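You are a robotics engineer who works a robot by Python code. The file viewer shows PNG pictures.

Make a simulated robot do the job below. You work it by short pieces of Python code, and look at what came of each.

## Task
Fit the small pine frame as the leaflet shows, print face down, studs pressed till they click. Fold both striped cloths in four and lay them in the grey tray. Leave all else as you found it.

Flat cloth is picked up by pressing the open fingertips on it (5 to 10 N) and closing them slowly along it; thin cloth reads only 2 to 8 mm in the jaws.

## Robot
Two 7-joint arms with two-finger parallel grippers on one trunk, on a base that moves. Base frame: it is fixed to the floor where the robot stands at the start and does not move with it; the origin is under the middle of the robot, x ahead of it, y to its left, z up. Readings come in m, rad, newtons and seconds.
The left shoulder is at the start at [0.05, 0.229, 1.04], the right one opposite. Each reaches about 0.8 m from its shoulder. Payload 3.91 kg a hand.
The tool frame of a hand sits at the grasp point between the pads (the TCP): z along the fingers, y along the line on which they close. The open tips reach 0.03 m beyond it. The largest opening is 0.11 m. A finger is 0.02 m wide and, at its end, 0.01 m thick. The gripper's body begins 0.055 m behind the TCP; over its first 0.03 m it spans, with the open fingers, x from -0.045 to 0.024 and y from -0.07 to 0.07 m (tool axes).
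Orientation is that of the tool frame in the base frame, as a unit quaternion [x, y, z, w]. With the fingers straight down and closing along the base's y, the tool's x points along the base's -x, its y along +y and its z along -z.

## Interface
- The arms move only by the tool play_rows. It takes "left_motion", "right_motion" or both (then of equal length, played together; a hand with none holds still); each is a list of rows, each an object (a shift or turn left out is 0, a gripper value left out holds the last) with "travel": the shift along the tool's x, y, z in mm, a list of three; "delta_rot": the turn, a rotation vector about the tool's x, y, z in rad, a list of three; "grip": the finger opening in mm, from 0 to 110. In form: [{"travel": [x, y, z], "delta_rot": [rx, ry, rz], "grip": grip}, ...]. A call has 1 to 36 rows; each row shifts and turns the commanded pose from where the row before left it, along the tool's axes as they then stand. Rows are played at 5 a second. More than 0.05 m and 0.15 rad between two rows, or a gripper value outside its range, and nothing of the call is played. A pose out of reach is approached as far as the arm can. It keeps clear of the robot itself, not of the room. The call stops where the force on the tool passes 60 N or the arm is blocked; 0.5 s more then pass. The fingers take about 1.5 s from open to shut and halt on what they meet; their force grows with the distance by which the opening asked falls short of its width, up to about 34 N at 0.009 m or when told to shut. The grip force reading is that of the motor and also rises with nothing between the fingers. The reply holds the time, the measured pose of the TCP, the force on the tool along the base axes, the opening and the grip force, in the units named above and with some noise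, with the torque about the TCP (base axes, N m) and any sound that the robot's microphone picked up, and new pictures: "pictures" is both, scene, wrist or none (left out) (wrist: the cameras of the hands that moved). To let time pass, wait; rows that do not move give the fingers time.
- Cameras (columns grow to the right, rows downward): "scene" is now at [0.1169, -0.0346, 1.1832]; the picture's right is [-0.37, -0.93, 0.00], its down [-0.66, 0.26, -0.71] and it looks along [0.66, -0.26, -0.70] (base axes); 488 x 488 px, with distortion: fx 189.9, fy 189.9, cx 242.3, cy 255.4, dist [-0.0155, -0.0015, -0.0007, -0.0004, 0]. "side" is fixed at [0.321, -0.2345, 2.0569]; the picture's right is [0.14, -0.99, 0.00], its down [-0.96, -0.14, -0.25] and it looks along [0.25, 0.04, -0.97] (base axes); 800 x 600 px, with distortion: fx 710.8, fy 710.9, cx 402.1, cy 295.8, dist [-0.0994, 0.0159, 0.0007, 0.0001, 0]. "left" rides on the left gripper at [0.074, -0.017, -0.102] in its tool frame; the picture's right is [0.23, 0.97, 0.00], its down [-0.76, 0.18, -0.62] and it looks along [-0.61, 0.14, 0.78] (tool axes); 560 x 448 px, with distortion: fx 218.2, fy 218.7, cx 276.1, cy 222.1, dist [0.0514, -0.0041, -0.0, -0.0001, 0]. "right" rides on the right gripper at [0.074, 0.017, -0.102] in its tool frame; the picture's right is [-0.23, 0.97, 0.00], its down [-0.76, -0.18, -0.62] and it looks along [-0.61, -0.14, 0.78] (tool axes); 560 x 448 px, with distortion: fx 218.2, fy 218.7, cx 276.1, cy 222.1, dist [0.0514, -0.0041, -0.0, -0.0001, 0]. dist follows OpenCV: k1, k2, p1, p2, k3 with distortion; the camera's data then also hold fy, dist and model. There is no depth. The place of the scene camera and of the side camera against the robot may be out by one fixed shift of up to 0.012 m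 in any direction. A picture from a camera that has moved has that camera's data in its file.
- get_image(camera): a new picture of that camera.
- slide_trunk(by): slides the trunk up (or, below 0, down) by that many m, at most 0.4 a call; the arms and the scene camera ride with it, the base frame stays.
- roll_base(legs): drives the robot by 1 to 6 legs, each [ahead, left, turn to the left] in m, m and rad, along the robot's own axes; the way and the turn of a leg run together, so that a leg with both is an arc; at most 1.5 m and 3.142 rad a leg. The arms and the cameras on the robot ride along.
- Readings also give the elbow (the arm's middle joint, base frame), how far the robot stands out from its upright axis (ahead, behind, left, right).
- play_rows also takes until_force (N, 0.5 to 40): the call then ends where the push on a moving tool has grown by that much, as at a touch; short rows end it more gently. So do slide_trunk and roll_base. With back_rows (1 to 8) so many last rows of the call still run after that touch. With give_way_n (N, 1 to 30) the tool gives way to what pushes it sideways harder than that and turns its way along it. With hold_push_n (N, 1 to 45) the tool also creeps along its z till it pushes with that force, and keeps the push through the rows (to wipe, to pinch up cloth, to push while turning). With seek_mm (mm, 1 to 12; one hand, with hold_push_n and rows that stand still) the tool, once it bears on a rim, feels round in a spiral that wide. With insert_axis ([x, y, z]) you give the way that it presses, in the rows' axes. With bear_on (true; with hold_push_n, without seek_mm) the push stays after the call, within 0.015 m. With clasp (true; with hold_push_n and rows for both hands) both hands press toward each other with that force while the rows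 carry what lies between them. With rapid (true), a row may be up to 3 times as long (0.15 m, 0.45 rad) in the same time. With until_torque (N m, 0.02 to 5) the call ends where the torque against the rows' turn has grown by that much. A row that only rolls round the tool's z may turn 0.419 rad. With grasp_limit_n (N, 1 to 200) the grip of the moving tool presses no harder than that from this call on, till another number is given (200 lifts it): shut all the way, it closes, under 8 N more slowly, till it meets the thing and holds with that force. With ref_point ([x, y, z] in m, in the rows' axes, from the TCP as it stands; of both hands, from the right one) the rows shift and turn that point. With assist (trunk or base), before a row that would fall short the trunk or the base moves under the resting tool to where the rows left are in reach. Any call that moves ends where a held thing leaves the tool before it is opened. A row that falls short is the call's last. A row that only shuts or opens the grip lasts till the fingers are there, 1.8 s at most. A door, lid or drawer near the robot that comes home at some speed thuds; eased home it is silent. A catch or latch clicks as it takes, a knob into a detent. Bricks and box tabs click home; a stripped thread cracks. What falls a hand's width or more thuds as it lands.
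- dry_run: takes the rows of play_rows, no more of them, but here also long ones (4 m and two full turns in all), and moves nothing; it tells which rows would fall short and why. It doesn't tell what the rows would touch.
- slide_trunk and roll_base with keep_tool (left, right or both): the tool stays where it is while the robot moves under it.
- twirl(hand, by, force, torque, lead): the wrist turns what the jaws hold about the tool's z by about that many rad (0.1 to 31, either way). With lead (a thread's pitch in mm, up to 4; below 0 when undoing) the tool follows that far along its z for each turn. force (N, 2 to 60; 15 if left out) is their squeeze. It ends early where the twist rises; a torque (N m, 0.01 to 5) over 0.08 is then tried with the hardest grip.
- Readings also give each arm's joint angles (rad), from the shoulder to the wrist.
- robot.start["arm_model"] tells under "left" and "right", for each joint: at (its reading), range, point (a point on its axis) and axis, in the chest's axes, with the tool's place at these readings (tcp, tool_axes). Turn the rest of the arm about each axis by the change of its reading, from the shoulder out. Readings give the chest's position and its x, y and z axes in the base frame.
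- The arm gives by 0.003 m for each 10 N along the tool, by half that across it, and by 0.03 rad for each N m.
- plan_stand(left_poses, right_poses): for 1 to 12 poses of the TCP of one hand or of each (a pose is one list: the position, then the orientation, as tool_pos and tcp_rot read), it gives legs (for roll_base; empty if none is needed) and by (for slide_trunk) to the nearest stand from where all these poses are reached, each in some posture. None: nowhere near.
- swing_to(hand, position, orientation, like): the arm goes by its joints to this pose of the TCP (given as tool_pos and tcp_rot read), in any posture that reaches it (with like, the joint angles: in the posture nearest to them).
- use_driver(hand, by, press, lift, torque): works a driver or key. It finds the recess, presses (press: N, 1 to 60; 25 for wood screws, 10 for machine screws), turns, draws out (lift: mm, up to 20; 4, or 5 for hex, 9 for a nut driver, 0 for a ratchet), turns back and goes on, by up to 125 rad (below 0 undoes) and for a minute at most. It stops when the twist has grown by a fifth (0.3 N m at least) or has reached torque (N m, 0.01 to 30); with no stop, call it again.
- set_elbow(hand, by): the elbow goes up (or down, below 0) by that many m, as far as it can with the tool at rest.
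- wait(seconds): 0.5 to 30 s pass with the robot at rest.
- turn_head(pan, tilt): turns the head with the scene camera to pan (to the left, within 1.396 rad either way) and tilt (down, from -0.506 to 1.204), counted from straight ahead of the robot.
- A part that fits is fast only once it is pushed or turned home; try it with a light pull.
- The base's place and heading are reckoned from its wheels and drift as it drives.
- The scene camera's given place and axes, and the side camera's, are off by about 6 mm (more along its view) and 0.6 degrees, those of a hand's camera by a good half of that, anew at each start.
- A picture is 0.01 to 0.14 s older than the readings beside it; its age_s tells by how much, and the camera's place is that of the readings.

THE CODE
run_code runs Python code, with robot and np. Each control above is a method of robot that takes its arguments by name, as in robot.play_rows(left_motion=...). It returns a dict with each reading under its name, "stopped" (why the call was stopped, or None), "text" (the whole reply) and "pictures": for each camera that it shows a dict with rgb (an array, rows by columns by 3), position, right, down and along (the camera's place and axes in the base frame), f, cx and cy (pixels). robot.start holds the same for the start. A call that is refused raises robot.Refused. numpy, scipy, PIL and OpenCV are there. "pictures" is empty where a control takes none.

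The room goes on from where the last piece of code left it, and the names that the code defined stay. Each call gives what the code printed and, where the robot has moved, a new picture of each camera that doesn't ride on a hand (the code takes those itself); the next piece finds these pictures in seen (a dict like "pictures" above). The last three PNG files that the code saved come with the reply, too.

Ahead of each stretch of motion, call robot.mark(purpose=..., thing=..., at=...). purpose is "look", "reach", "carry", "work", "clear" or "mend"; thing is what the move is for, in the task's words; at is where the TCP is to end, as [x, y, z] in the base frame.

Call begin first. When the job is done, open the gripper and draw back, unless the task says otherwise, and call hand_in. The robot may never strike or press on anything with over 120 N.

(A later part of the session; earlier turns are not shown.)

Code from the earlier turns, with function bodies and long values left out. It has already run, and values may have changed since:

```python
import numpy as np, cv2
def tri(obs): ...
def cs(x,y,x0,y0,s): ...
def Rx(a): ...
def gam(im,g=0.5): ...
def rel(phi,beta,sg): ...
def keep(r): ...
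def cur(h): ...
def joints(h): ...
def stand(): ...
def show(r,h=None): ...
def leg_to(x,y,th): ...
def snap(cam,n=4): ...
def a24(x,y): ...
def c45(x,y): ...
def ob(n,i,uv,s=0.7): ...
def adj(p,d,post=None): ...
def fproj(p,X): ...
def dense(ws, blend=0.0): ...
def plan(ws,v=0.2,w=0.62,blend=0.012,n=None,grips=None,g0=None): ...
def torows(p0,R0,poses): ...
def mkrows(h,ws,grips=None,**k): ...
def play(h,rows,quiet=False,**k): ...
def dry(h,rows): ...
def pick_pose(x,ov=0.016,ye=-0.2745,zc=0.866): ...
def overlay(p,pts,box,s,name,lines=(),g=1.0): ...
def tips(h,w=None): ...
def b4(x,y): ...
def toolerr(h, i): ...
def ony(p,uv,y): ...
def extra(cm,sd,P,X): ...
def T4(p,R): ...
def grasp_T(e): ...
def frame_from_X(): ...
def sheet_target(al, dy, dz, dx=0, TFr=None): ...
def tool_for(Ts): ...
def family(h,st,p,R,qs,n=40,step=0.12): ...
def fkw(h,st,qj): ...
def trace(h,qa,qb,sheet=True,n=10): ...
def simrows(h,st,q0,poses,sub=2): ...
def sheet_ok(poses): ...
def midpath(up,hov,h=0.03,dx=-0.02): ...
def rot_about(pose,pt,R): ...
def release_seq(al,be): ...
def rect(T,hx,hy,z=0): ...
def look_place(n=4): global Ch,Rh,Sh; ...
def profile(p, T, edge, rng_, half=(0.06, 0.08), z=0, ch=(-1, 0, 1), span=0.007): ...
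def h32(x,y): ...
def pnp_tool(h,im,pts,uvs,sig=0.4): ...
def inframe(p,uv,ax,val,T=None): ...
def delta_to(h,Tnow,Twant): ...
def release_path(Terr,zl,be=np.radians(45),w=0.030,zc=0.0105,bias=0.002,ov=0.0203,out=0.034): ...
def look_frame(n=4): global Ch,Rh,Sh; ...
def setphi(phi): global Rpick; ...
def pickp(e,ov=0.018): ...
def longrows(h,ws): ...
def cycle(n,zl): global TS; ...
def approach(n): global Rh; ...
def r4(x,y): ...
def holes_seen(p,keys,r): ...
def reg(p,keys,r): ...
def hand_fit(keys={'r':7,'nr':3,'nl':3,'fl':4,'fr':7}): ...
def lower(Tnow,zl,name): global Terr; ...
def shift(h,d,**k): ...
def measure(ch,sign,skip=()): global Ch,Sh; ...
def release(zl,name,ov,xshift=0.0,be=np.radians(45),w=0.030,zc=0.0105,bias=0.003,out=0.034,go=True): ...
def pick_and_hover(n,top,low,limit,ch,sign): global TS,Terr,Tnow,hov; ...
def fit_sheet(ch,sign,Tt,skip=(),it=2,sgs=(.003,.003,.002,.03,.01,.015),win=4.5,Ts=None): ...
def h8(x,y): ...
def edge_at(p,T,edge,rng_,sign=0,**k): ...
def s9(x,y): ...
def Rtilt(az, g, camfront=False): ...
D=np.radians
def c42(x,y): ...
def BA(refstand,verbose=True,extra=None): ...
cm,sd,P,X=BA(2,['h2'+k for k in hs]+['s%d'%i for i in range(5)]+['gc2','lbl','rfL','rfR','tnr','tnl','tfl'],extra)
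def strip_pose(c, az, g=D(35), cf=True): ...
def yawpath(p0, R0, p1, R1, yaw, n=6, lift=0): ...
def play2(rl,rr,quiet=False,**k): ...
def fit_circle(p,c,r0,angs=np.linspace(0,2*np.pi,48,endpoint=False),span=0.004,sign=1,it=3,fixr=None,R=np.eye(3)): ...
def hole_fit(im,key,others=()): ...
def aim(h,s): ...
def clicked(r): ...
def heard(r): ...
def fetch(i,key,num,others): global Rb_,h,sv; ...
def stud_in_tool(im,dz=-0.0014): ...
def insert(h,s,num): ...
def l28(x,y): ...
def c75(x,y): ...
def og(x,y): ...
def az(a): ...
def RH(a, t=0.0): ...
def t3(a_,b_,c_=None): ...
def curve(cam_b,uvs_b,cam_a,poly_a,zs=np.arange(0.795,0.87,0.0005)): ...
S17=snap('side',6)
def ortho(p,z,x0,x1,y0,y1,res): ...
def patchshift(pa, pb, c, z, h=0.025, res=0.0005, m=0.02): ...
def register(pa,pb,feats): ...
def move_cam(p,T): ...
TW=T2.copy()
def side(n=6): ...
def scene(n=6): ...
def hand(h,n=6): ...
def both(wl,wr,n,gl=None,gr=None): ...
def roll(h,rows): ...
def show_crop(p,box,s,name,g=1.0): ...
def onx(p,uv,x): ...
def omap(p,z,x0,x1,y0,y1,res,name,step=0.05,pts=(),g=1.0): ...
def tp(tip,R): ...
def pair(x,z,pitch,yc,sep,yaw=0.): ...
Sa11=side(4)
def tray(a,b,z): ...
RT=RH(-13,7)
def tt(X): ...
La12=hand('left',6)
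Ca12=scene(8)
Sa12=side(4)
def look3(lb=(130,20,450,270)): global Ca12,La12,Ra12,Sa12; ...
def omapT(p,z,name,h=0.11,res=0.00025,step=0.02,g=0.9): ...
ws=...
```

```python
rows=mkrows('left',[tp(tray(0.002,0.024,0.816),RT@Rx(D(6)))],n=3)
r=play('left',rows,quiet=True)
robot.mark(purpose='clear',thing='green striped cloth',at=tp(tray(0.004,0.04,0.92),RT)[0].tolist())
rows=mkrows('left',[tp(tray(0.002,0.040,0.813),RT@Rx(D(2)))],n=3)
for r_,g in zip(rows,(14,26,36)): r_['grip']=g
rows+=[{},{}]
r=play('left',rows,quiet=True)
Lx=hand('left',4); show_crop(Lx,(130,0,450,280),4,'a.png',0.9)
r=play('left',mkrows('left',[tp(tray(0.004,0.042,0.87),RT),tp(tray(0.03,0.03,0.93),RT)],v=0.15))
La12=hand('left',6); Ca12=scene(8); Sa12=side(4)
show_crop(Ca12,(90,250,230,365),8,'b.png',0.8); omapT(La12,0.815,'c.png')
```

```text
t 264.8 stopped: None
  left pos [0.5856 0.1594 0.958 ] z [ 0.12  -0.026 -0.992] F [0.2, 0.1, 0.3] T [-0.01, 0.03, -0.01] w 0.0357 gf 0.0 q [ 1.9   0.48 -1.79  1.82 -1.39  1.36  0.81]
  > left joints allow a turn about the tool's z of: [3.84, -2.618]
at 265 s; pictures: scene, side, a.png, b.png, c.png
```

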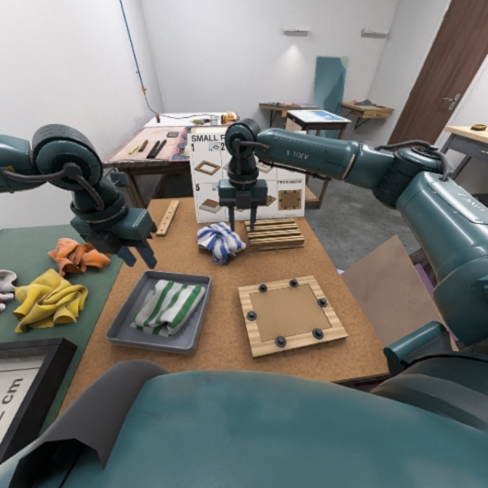

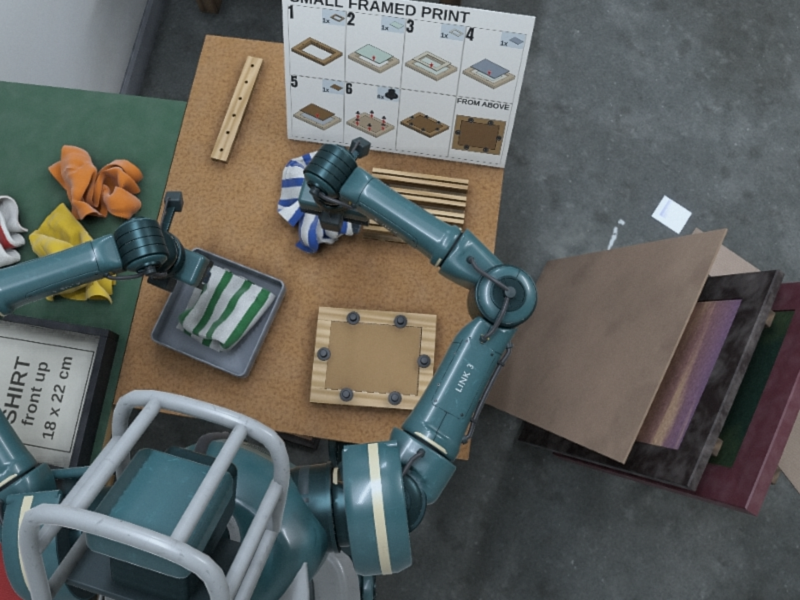

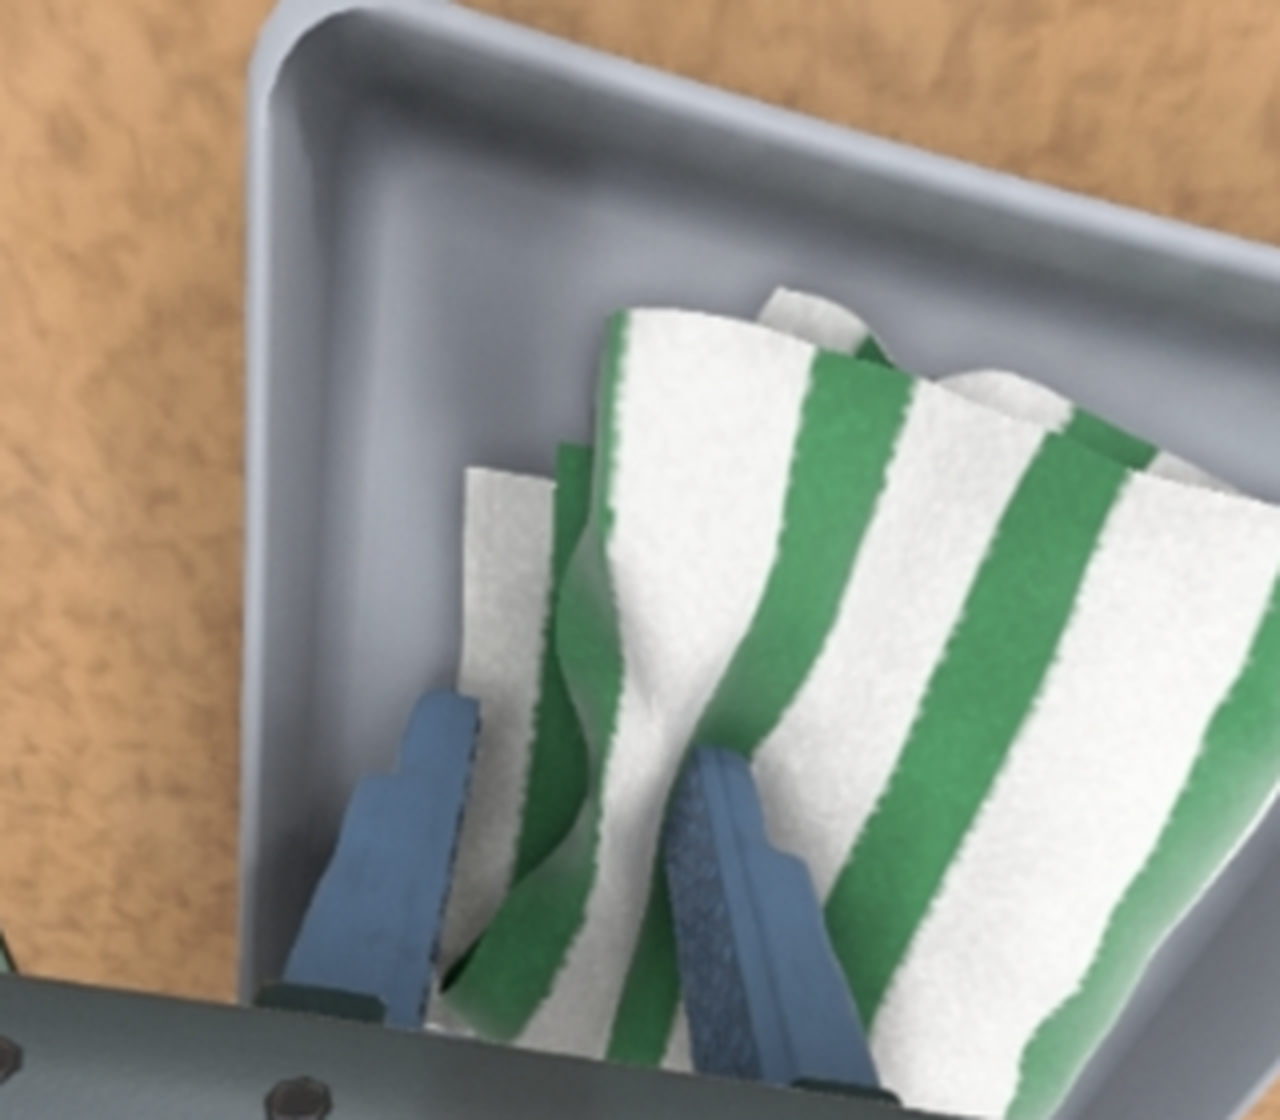

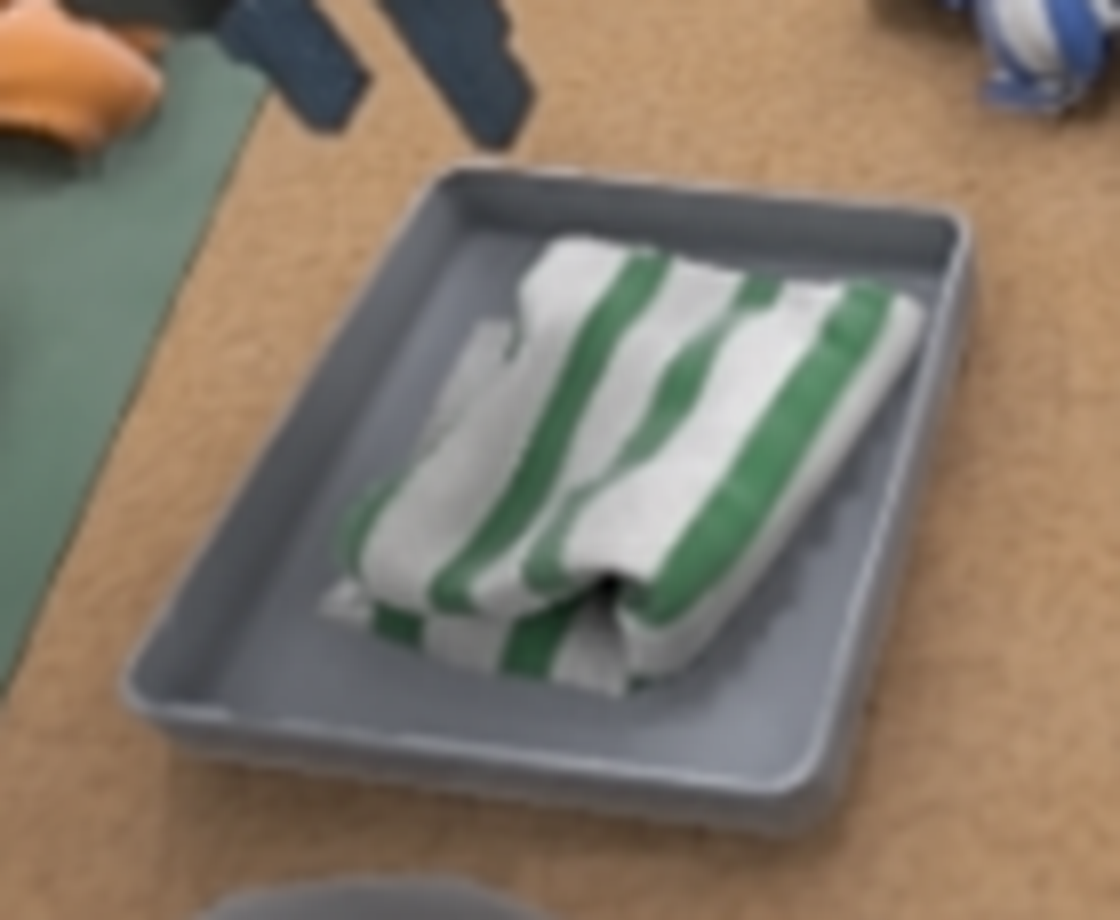

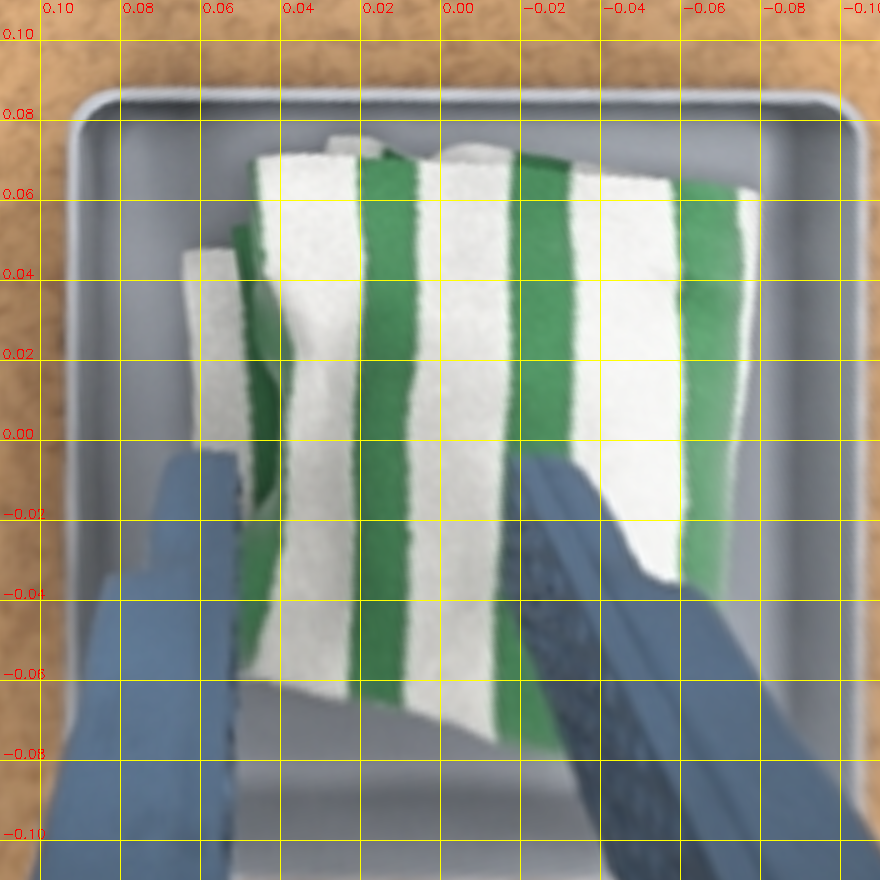

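```python
Ca12=scene(16); Sa12=side(10)
show_crop(Ca12,(115,265,220,350),11,'a.png',0.8); show_crop(Sa12,(165,255,285,365),10,'b.png',0.9); show_crop(La12,(200,110,440,290),5,'c.png',0.9)
```

```text
at 265 s; pictures: a.png, b.png, c.png
```

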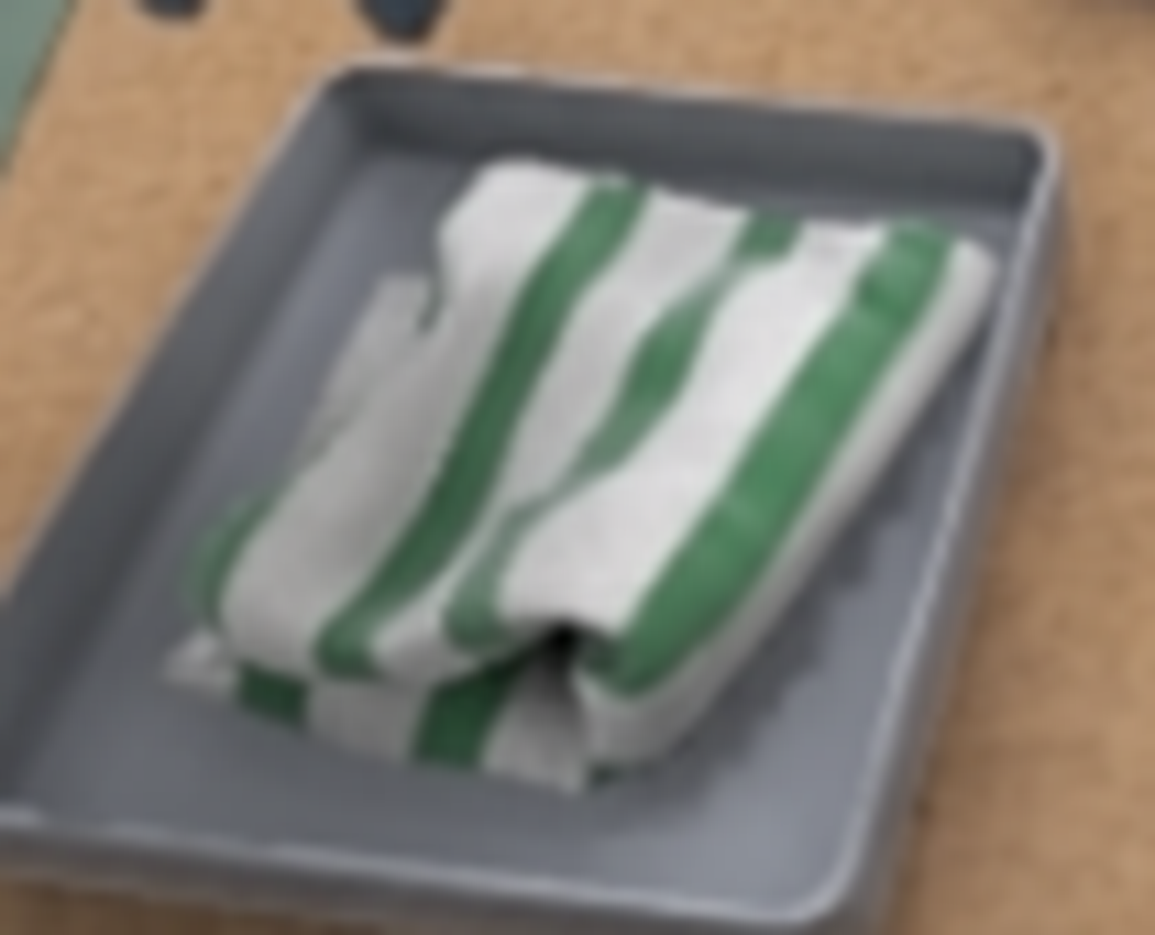

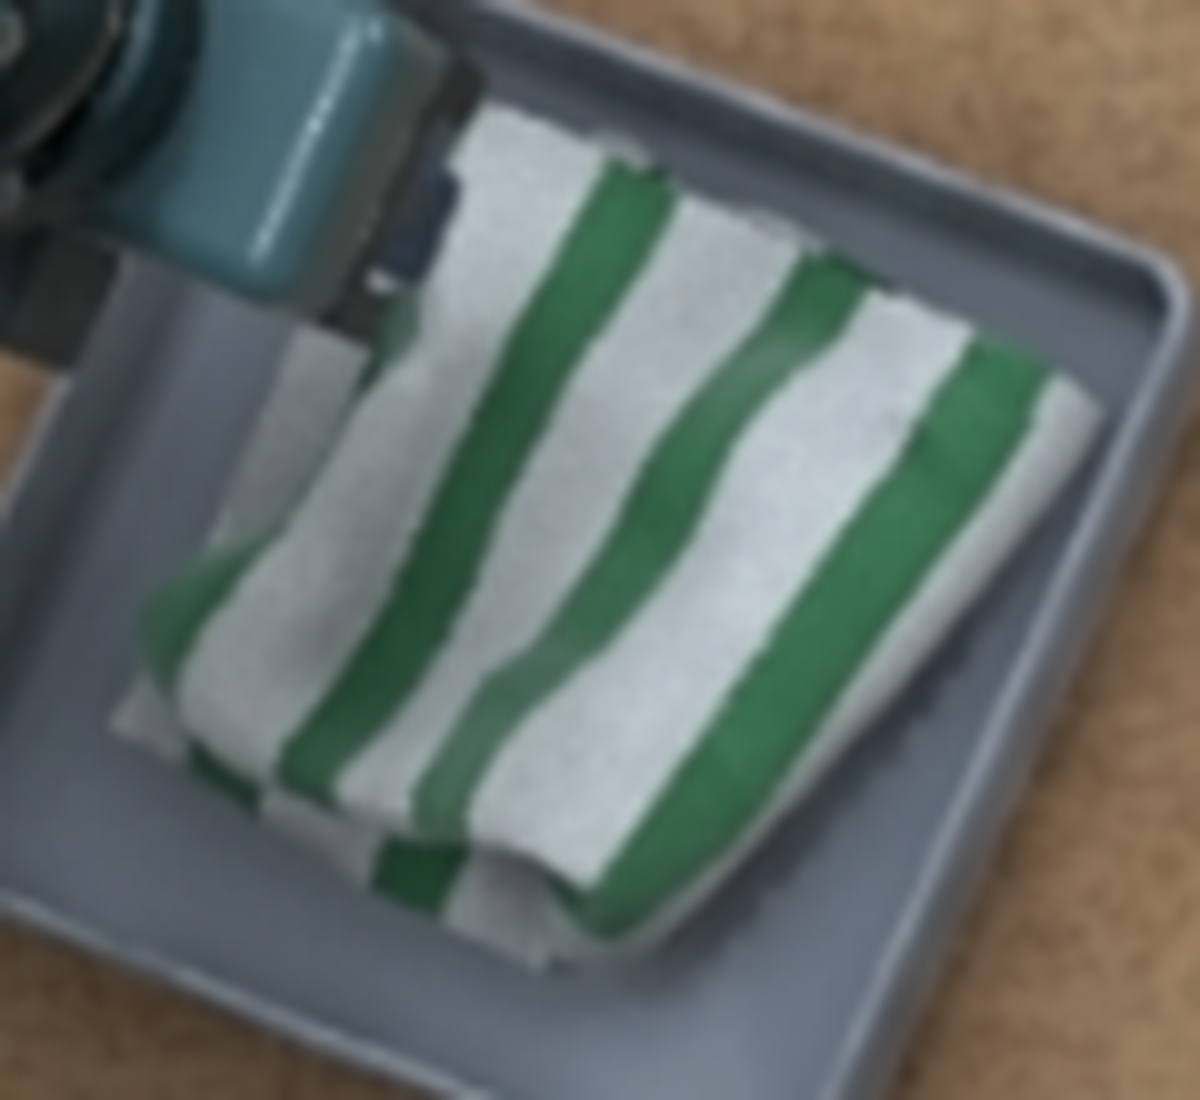

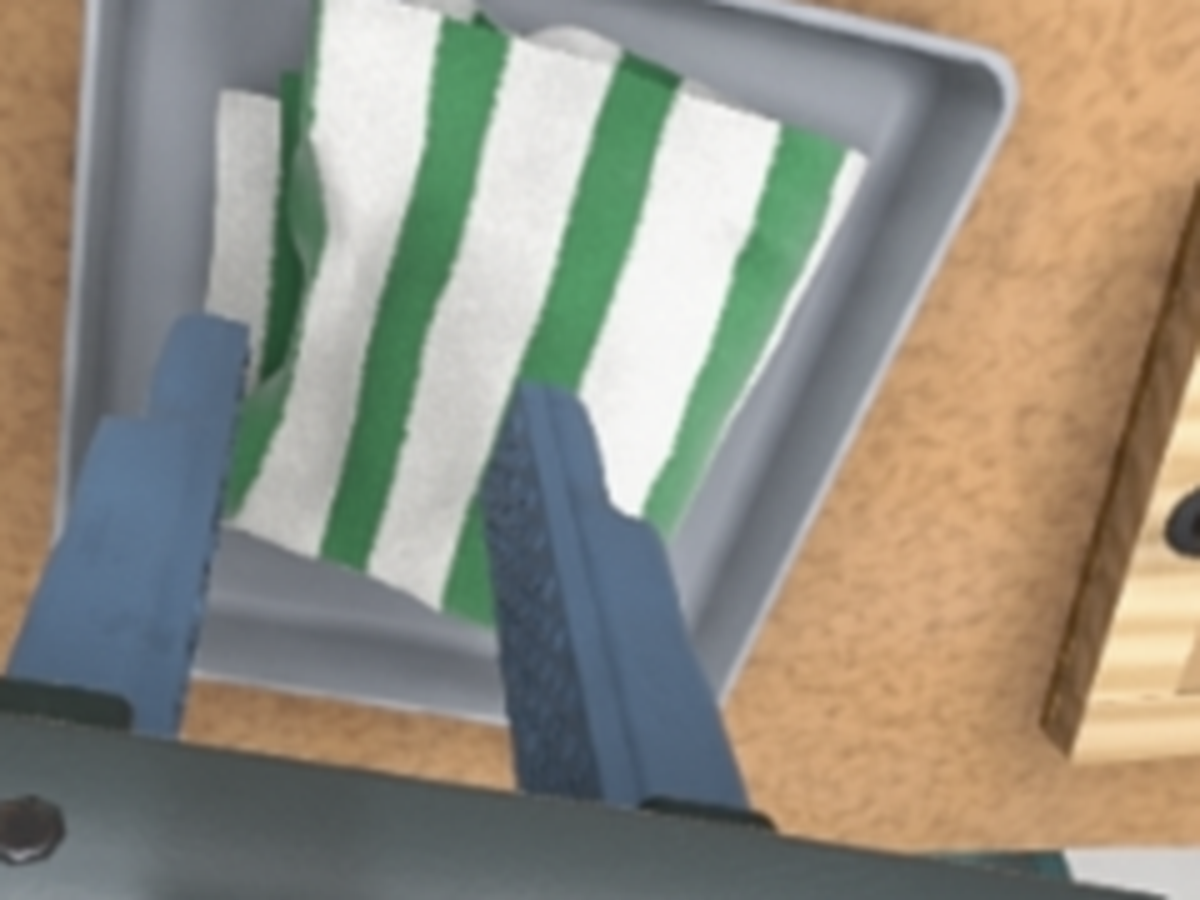

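```python
for n,c_,s_,l_ in [('far 6a',(590,180),(608,155),(443,17)),('far 6b',(650,190),(680,195),(512,38)),('far 5a',(752,210),(805,250),(622,57)),('far 5b',(800,222),(870,292),(682,85)),('far 4a',(888,225),(975,330),(782,122)),('far 4b',(952,235),(1055,375),(848,150)),('near 5b',(500,600),(472,810),None),('near 4a',(620,650),(590,888),None),('near 6b',(375,660),(335,785),(368,570)),('near 6a',(320,650),(280,760),(320,555)),('near 5a',(445,615),(412,800),(443,605)),('C',(385,275),None,(220,90)),('low near',(165,670),(110,720),None)]:
    o=[(Ca12,cs(*c_,115,265,11))]
    if s_: o.append((Sa12,cs(*s_,165,255,10)))
    if l_: o.append((La12,cs(*l_,200,110,5)))
    p,e=tri(o); print(n,tt(p),np.round(e,1))
```

```text
far 6a [0.0715 0.0193 0.8149] [1.  1.  1.7]
far 6b [0.0702 0.0039 0.8143] [1.3 1.1 1.5]
far 5a [ 0.0705 -0.0208  0.8099] [1.1 1.1 0.8]
far 5b [ 0.0675 -0.035   0.8113] [1.1 1.6 0.7]
far 4a [ 0.066  -0.0577  0.8163] [0.6 0.8 0.8]
far 4b [ 0.0637 -0.0743  0.8174] [1.2 1.4 1.1]
near 5b [-0.0507 -0.0228  0.8525] [0.2 0.2]
near 4a [-0.0549 -0.0459  0.8461] [0.1 0.1]
near 6b [-0.0552  0.0095  0.8298] [1.2 1.5 2. ]
near 6a [-0.0542  0.022   0.8279] [1.  1.4 2.3]
near 5a [-0.0526 -0.009   0.8453] [1.2 1.  2. ]
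C [0.0461 0.0641 0.8046] [1.3 1.3]
low near [-0.057   0.057   0.8161] [0.1 0.1]
at 265 s; pictures: none, as the robot has not moved
```

```python
RT0=RH(-13,0)
robot.mark(purpose='work',thing='green striped cloth',at=tp(tray(-0.04,-0.036,0.808),RT0)[0].tolist())
ws=[tp(tray(-0.038,-0.034,0.885),RT0),tp(tray(-0.04,-0.036,0.816),RT0)]
r=play('left',mkrows('left',ws,grips=[22,22],v=[0.15,0.07]),quiet=True)
r=play('left',[{}]*7,hold_push_n=10)
Lx=hand('left',4); show_crop(Lx,(100,0,420,280),4,'a.png',0.9)
robot.mark(purpose='clear',thing='green striped cloth',at=tp(tray(0.0,-0.036,0.92),RT0)[0].tolist())
r=play('left',mkrows('left',[tp(tray(-0.04,-0.036,0.87),RT0),tp(tray(0.05,-0.036,0.93),RT)],v=0.15))
La12=hand('left',6); Ca12=scene(12); Sa12=side(6)
show_crop(Ca12,(115,265,220,350),11,'b.png',0.8); show_crop(Sa12,(165,255,285,365),10,'c.png',0.9)
```

```text
t 268.6 stopped: None
  left pos [0.5079 0.1093 0.8383] z [ 0.     0.002 -1.   ] F [-0.1, 1.3, 8.9] T [0.06, -0.01, 0.0] w 0.0218 gf 0.1 q [ 1.73  0.35 -1.94  1.99 -1.56  1.22  1.13]
  > left joints allow a turn about the tool's z of: [4.014, -1.745]
t 270.7 stopped: None
  left pos [0.5911 0.0902 0.9564] z [ 0.117 -0.028 -0.993] F [0.0, -0.2, 0.8] T [0.03, 0.01, 0.0] w 0.0218 gf 0.1 q [ 1.87  0.28 -1.75  1.73 -1.39  1.36  0.93]
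  > left joints allow a turn about the tool's z of: [3.84, -2.094]
at 271 s; pictures: scene, side, a.png, b.png, c.png
```

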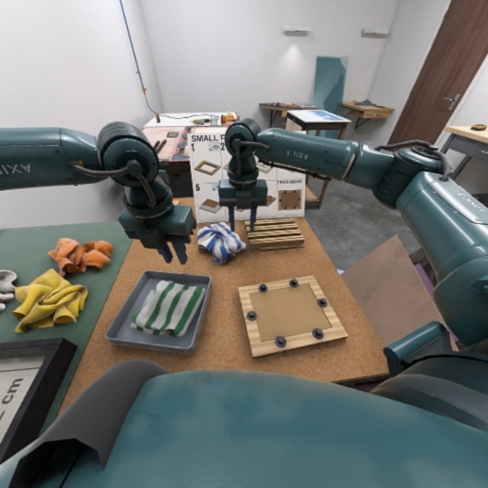

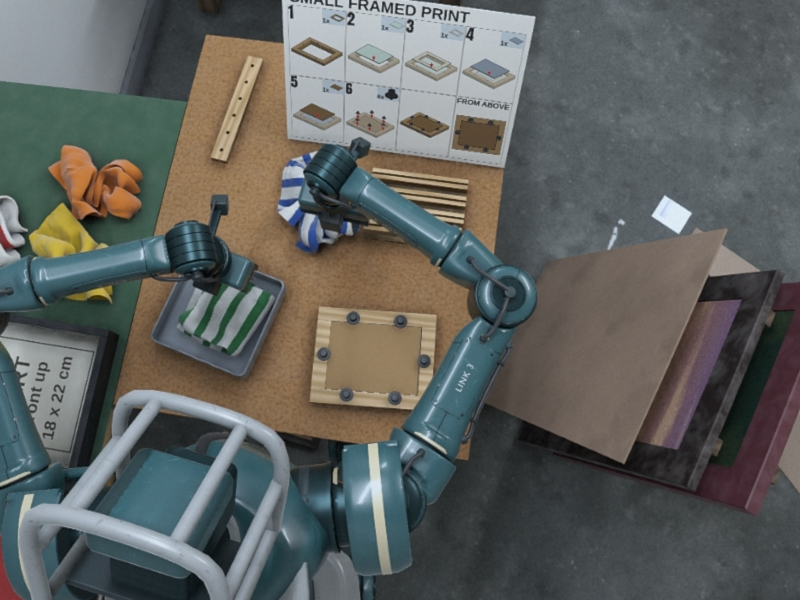

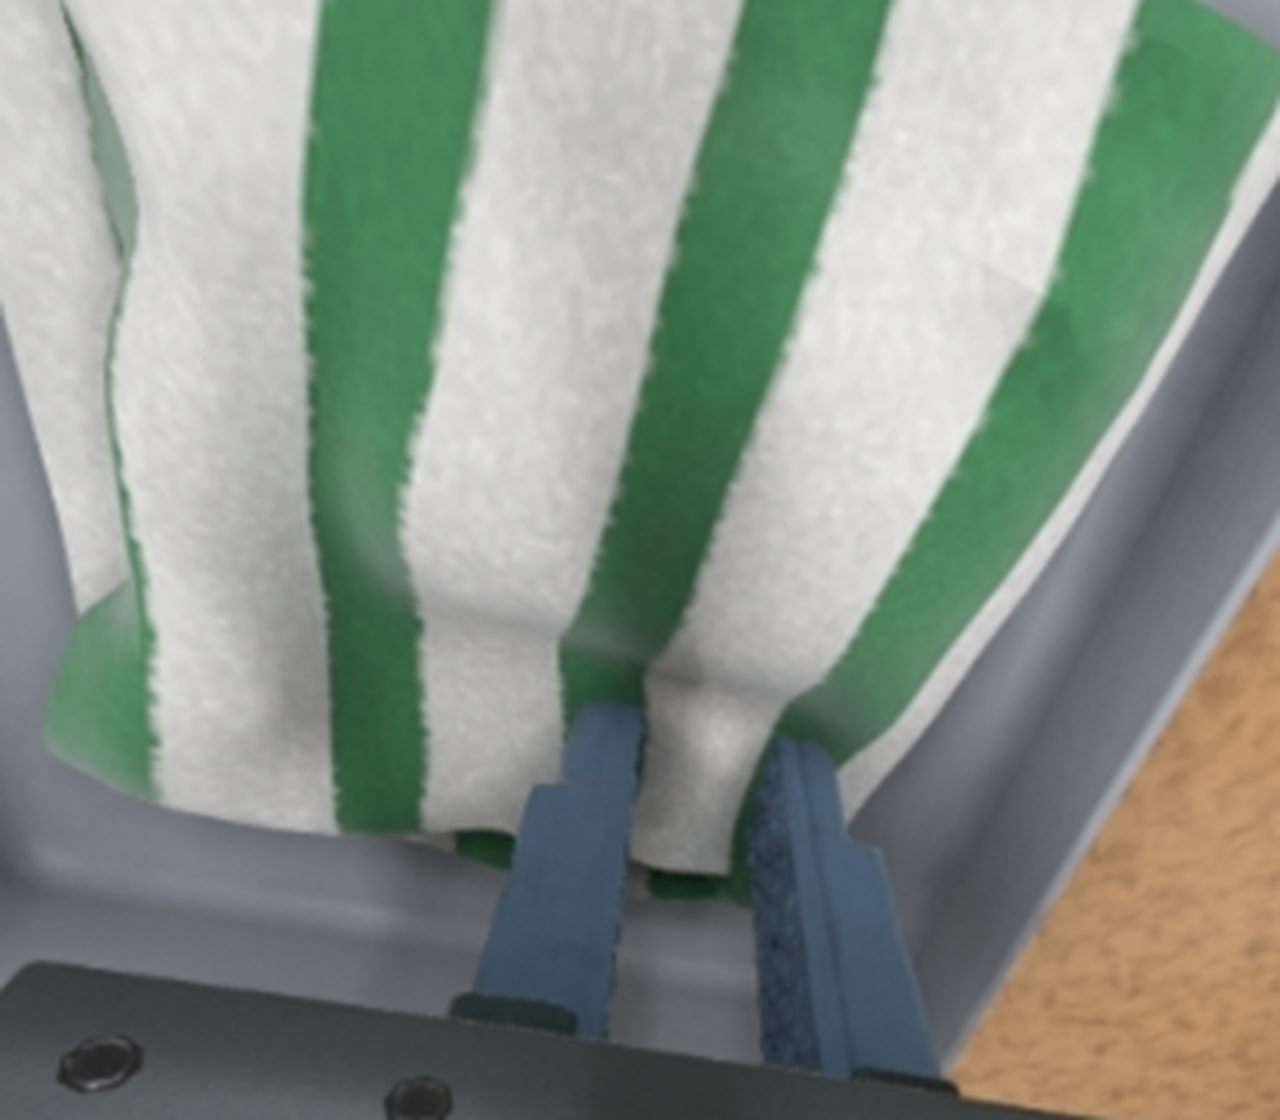

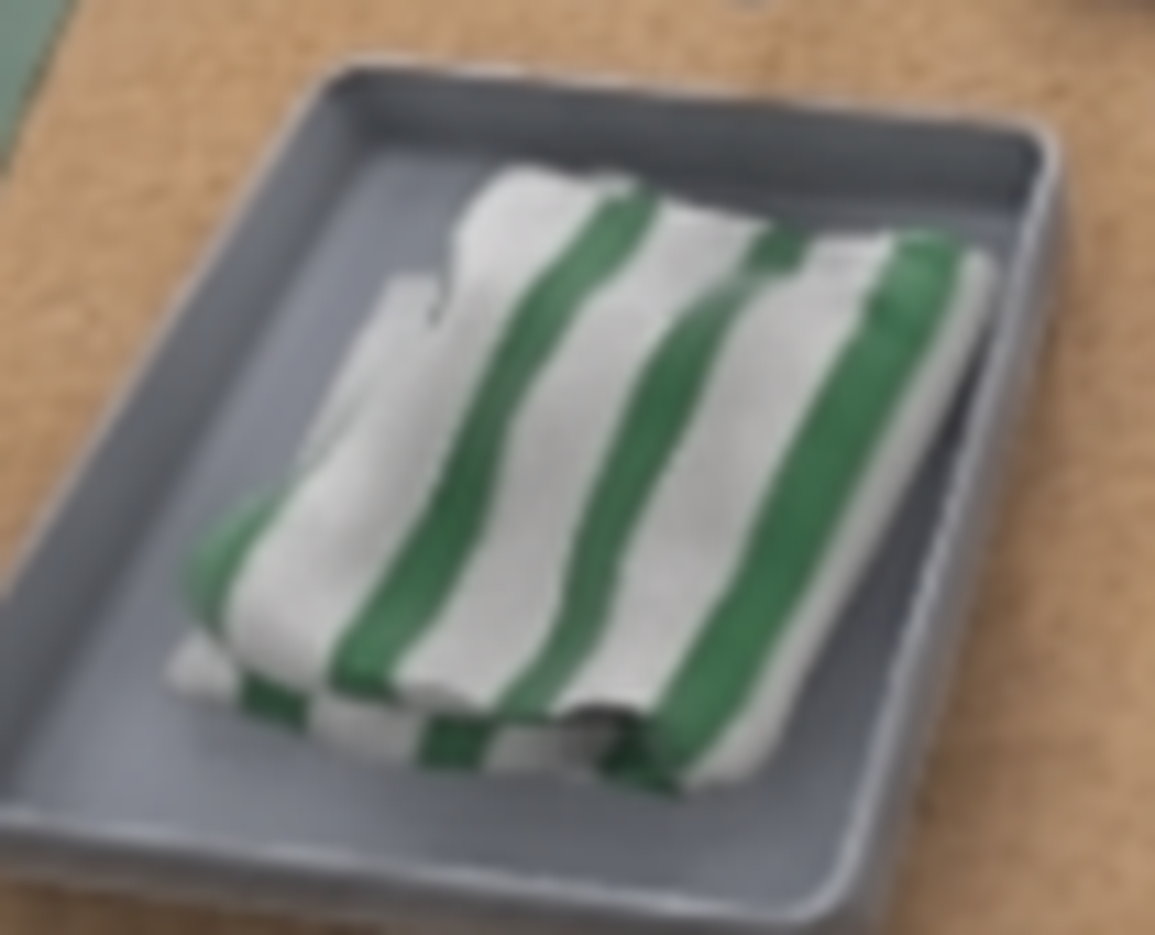

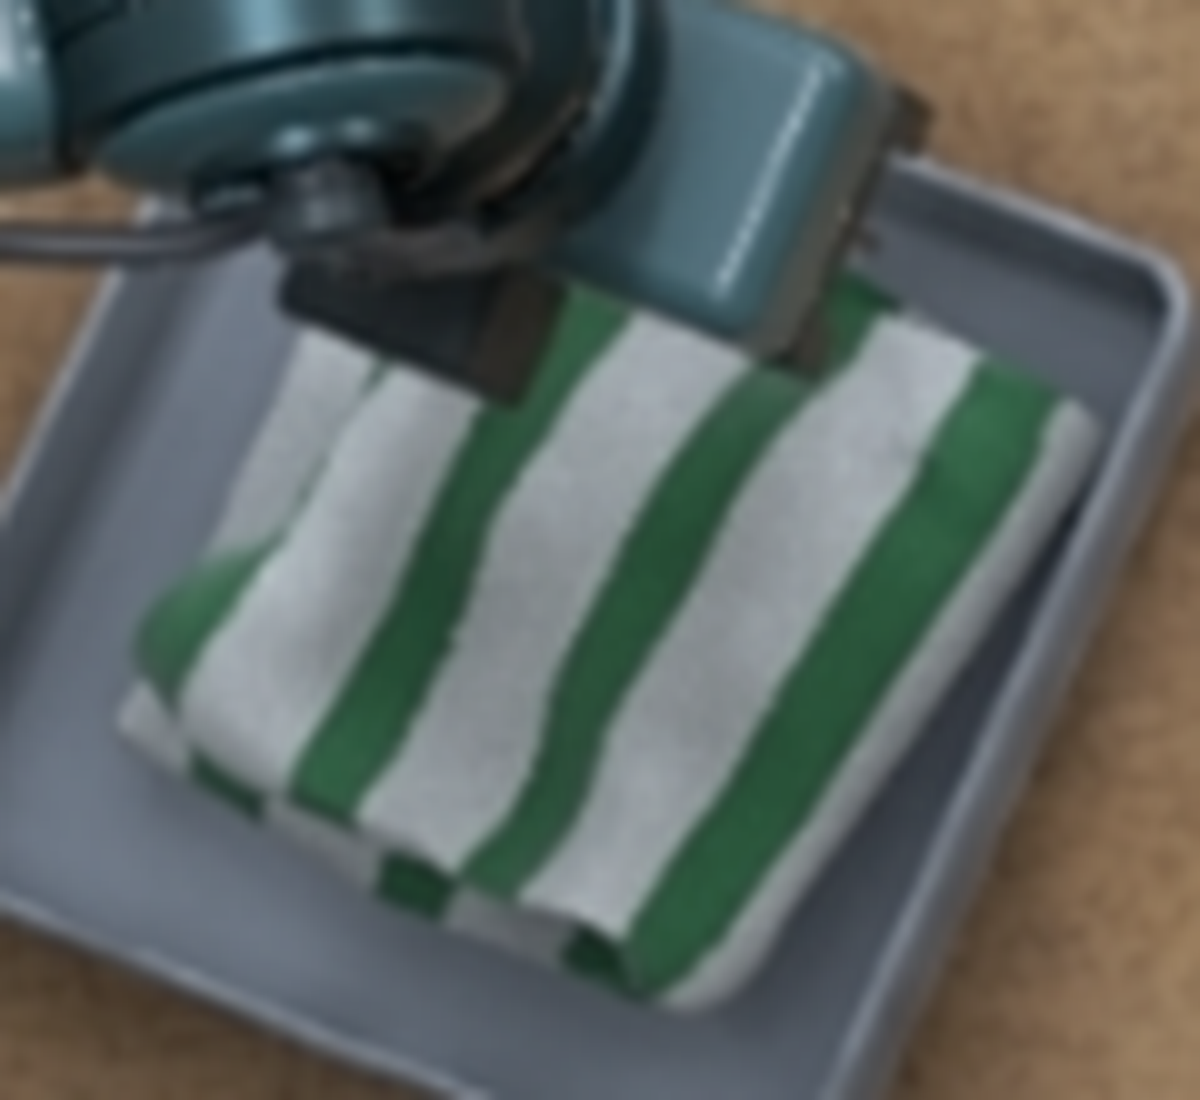

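```python
Ra13=hand('right',8); La13=hand('left',8); Ca13=scene(16); Sa13b=side(8)
show_crop(Ra13,(80,0,320,220),5,'a.png',0.9); show_crop(La13,(280,0,560,160),4.5,'b.png',0.9); show_crop(Ca13,(190,215,255,272),16,'c.png',0.85)
print(Ra13['position'],La13['position'])
```

```text
[ 0.7869 -0.0935  1.0366] [0.6574 0.0912 1.0692]
at 271 s; pictures: a.png, b.png, c.png
```

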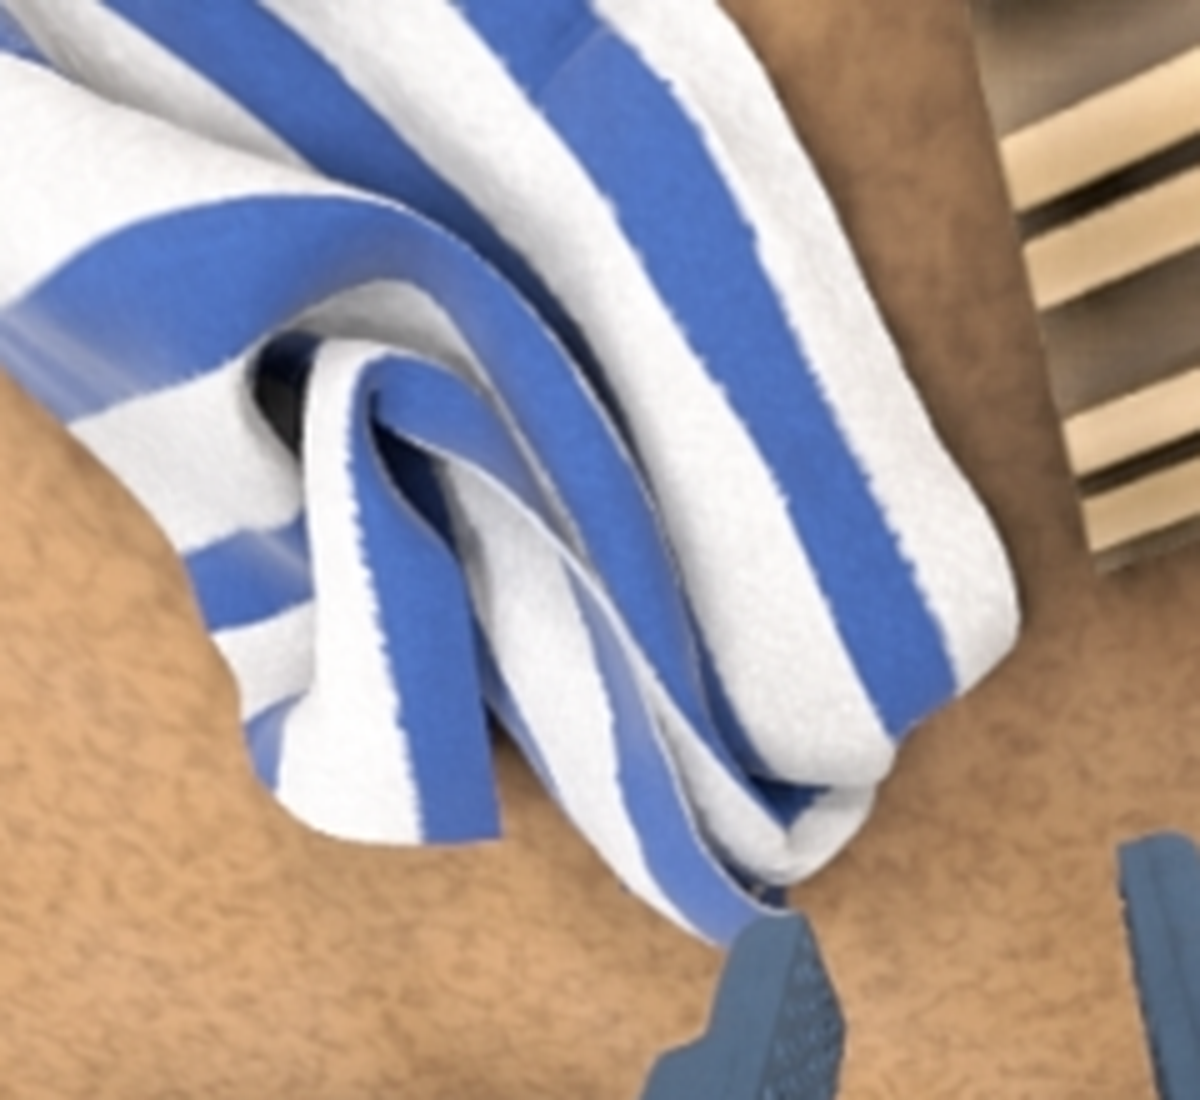

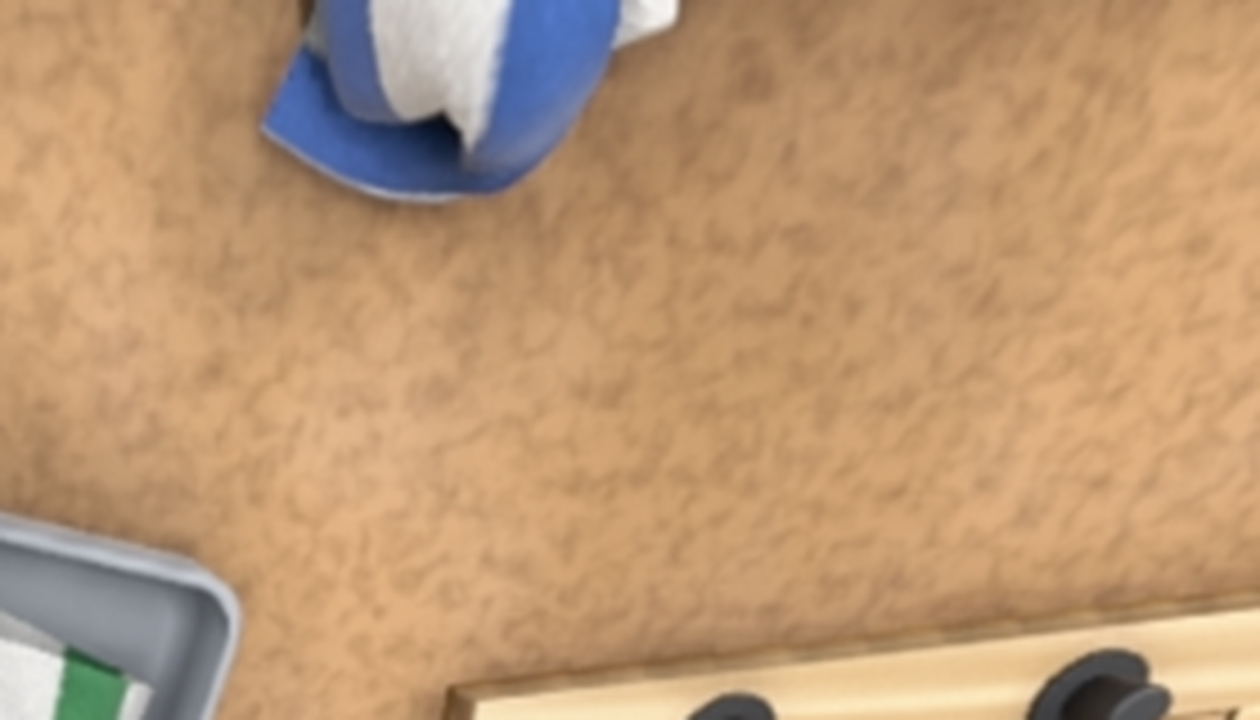

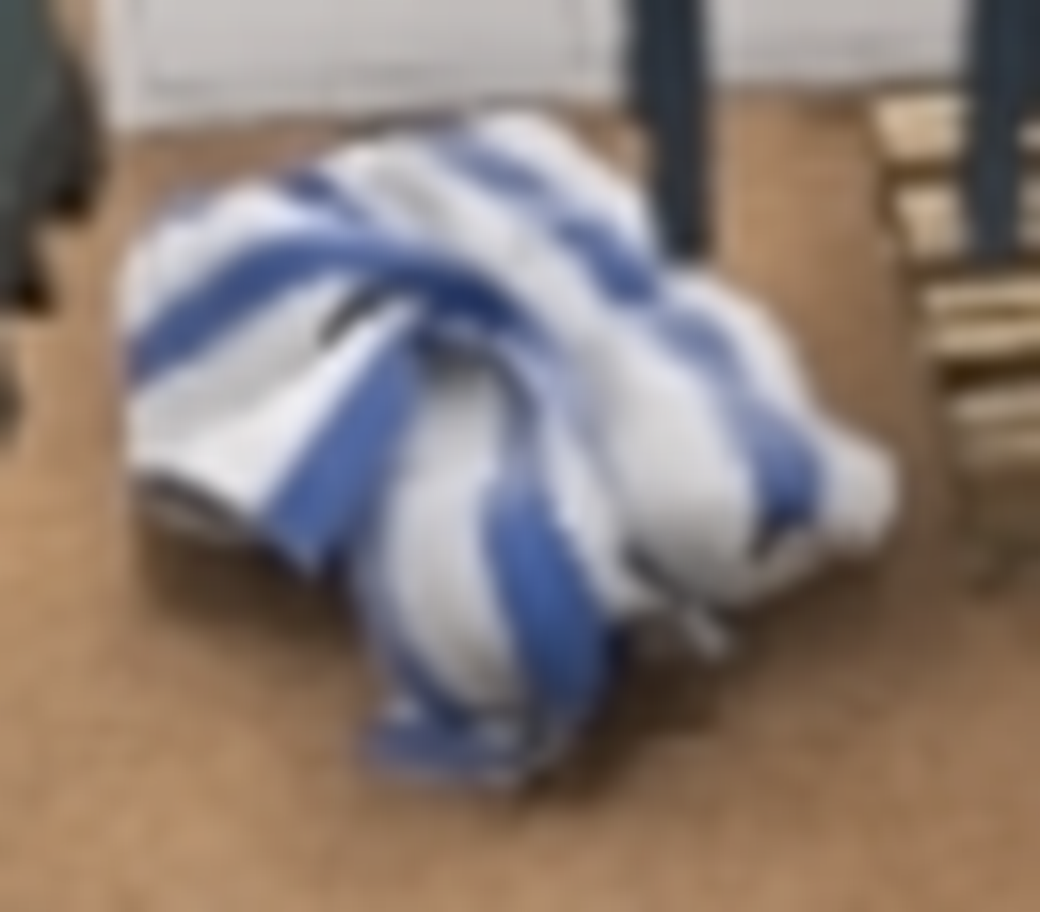

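```python
Bb={}
for n,r_,c_ in [('B',(502,838),(312,575)),('7u',(423,842),(258,522)),('6a',(276,793),(135,470))]:
    p,e=tri([(Ra13,cs(*r_,80,0,5)),(Ca13,cs(*c_,190,215,16))]); Bb[n]=p; print(n,np.round(p,4),np.round(e,1))
show_crop(Sa12,(265,140,365,260),9,'a.png',0.9)
Sa4b=move_cam(adj(S17,cm['side']),TW)
show_crop(Sa11,(265,140,365,260),9,'b.png',0.9)
show_crop(Sa4b,(265,140,365,260),9,'c.png',0.9)
```

```text
B [0.7246 0.0286 0.8251] [0.3 0.3]
7u [0.7308 0.0379 0.8342] [0.1 0.1]
6a [0.7472 0.0602 0.8338] [1.7 1.7]
at 271 s; pictures: a.png, b.png, c.png
```

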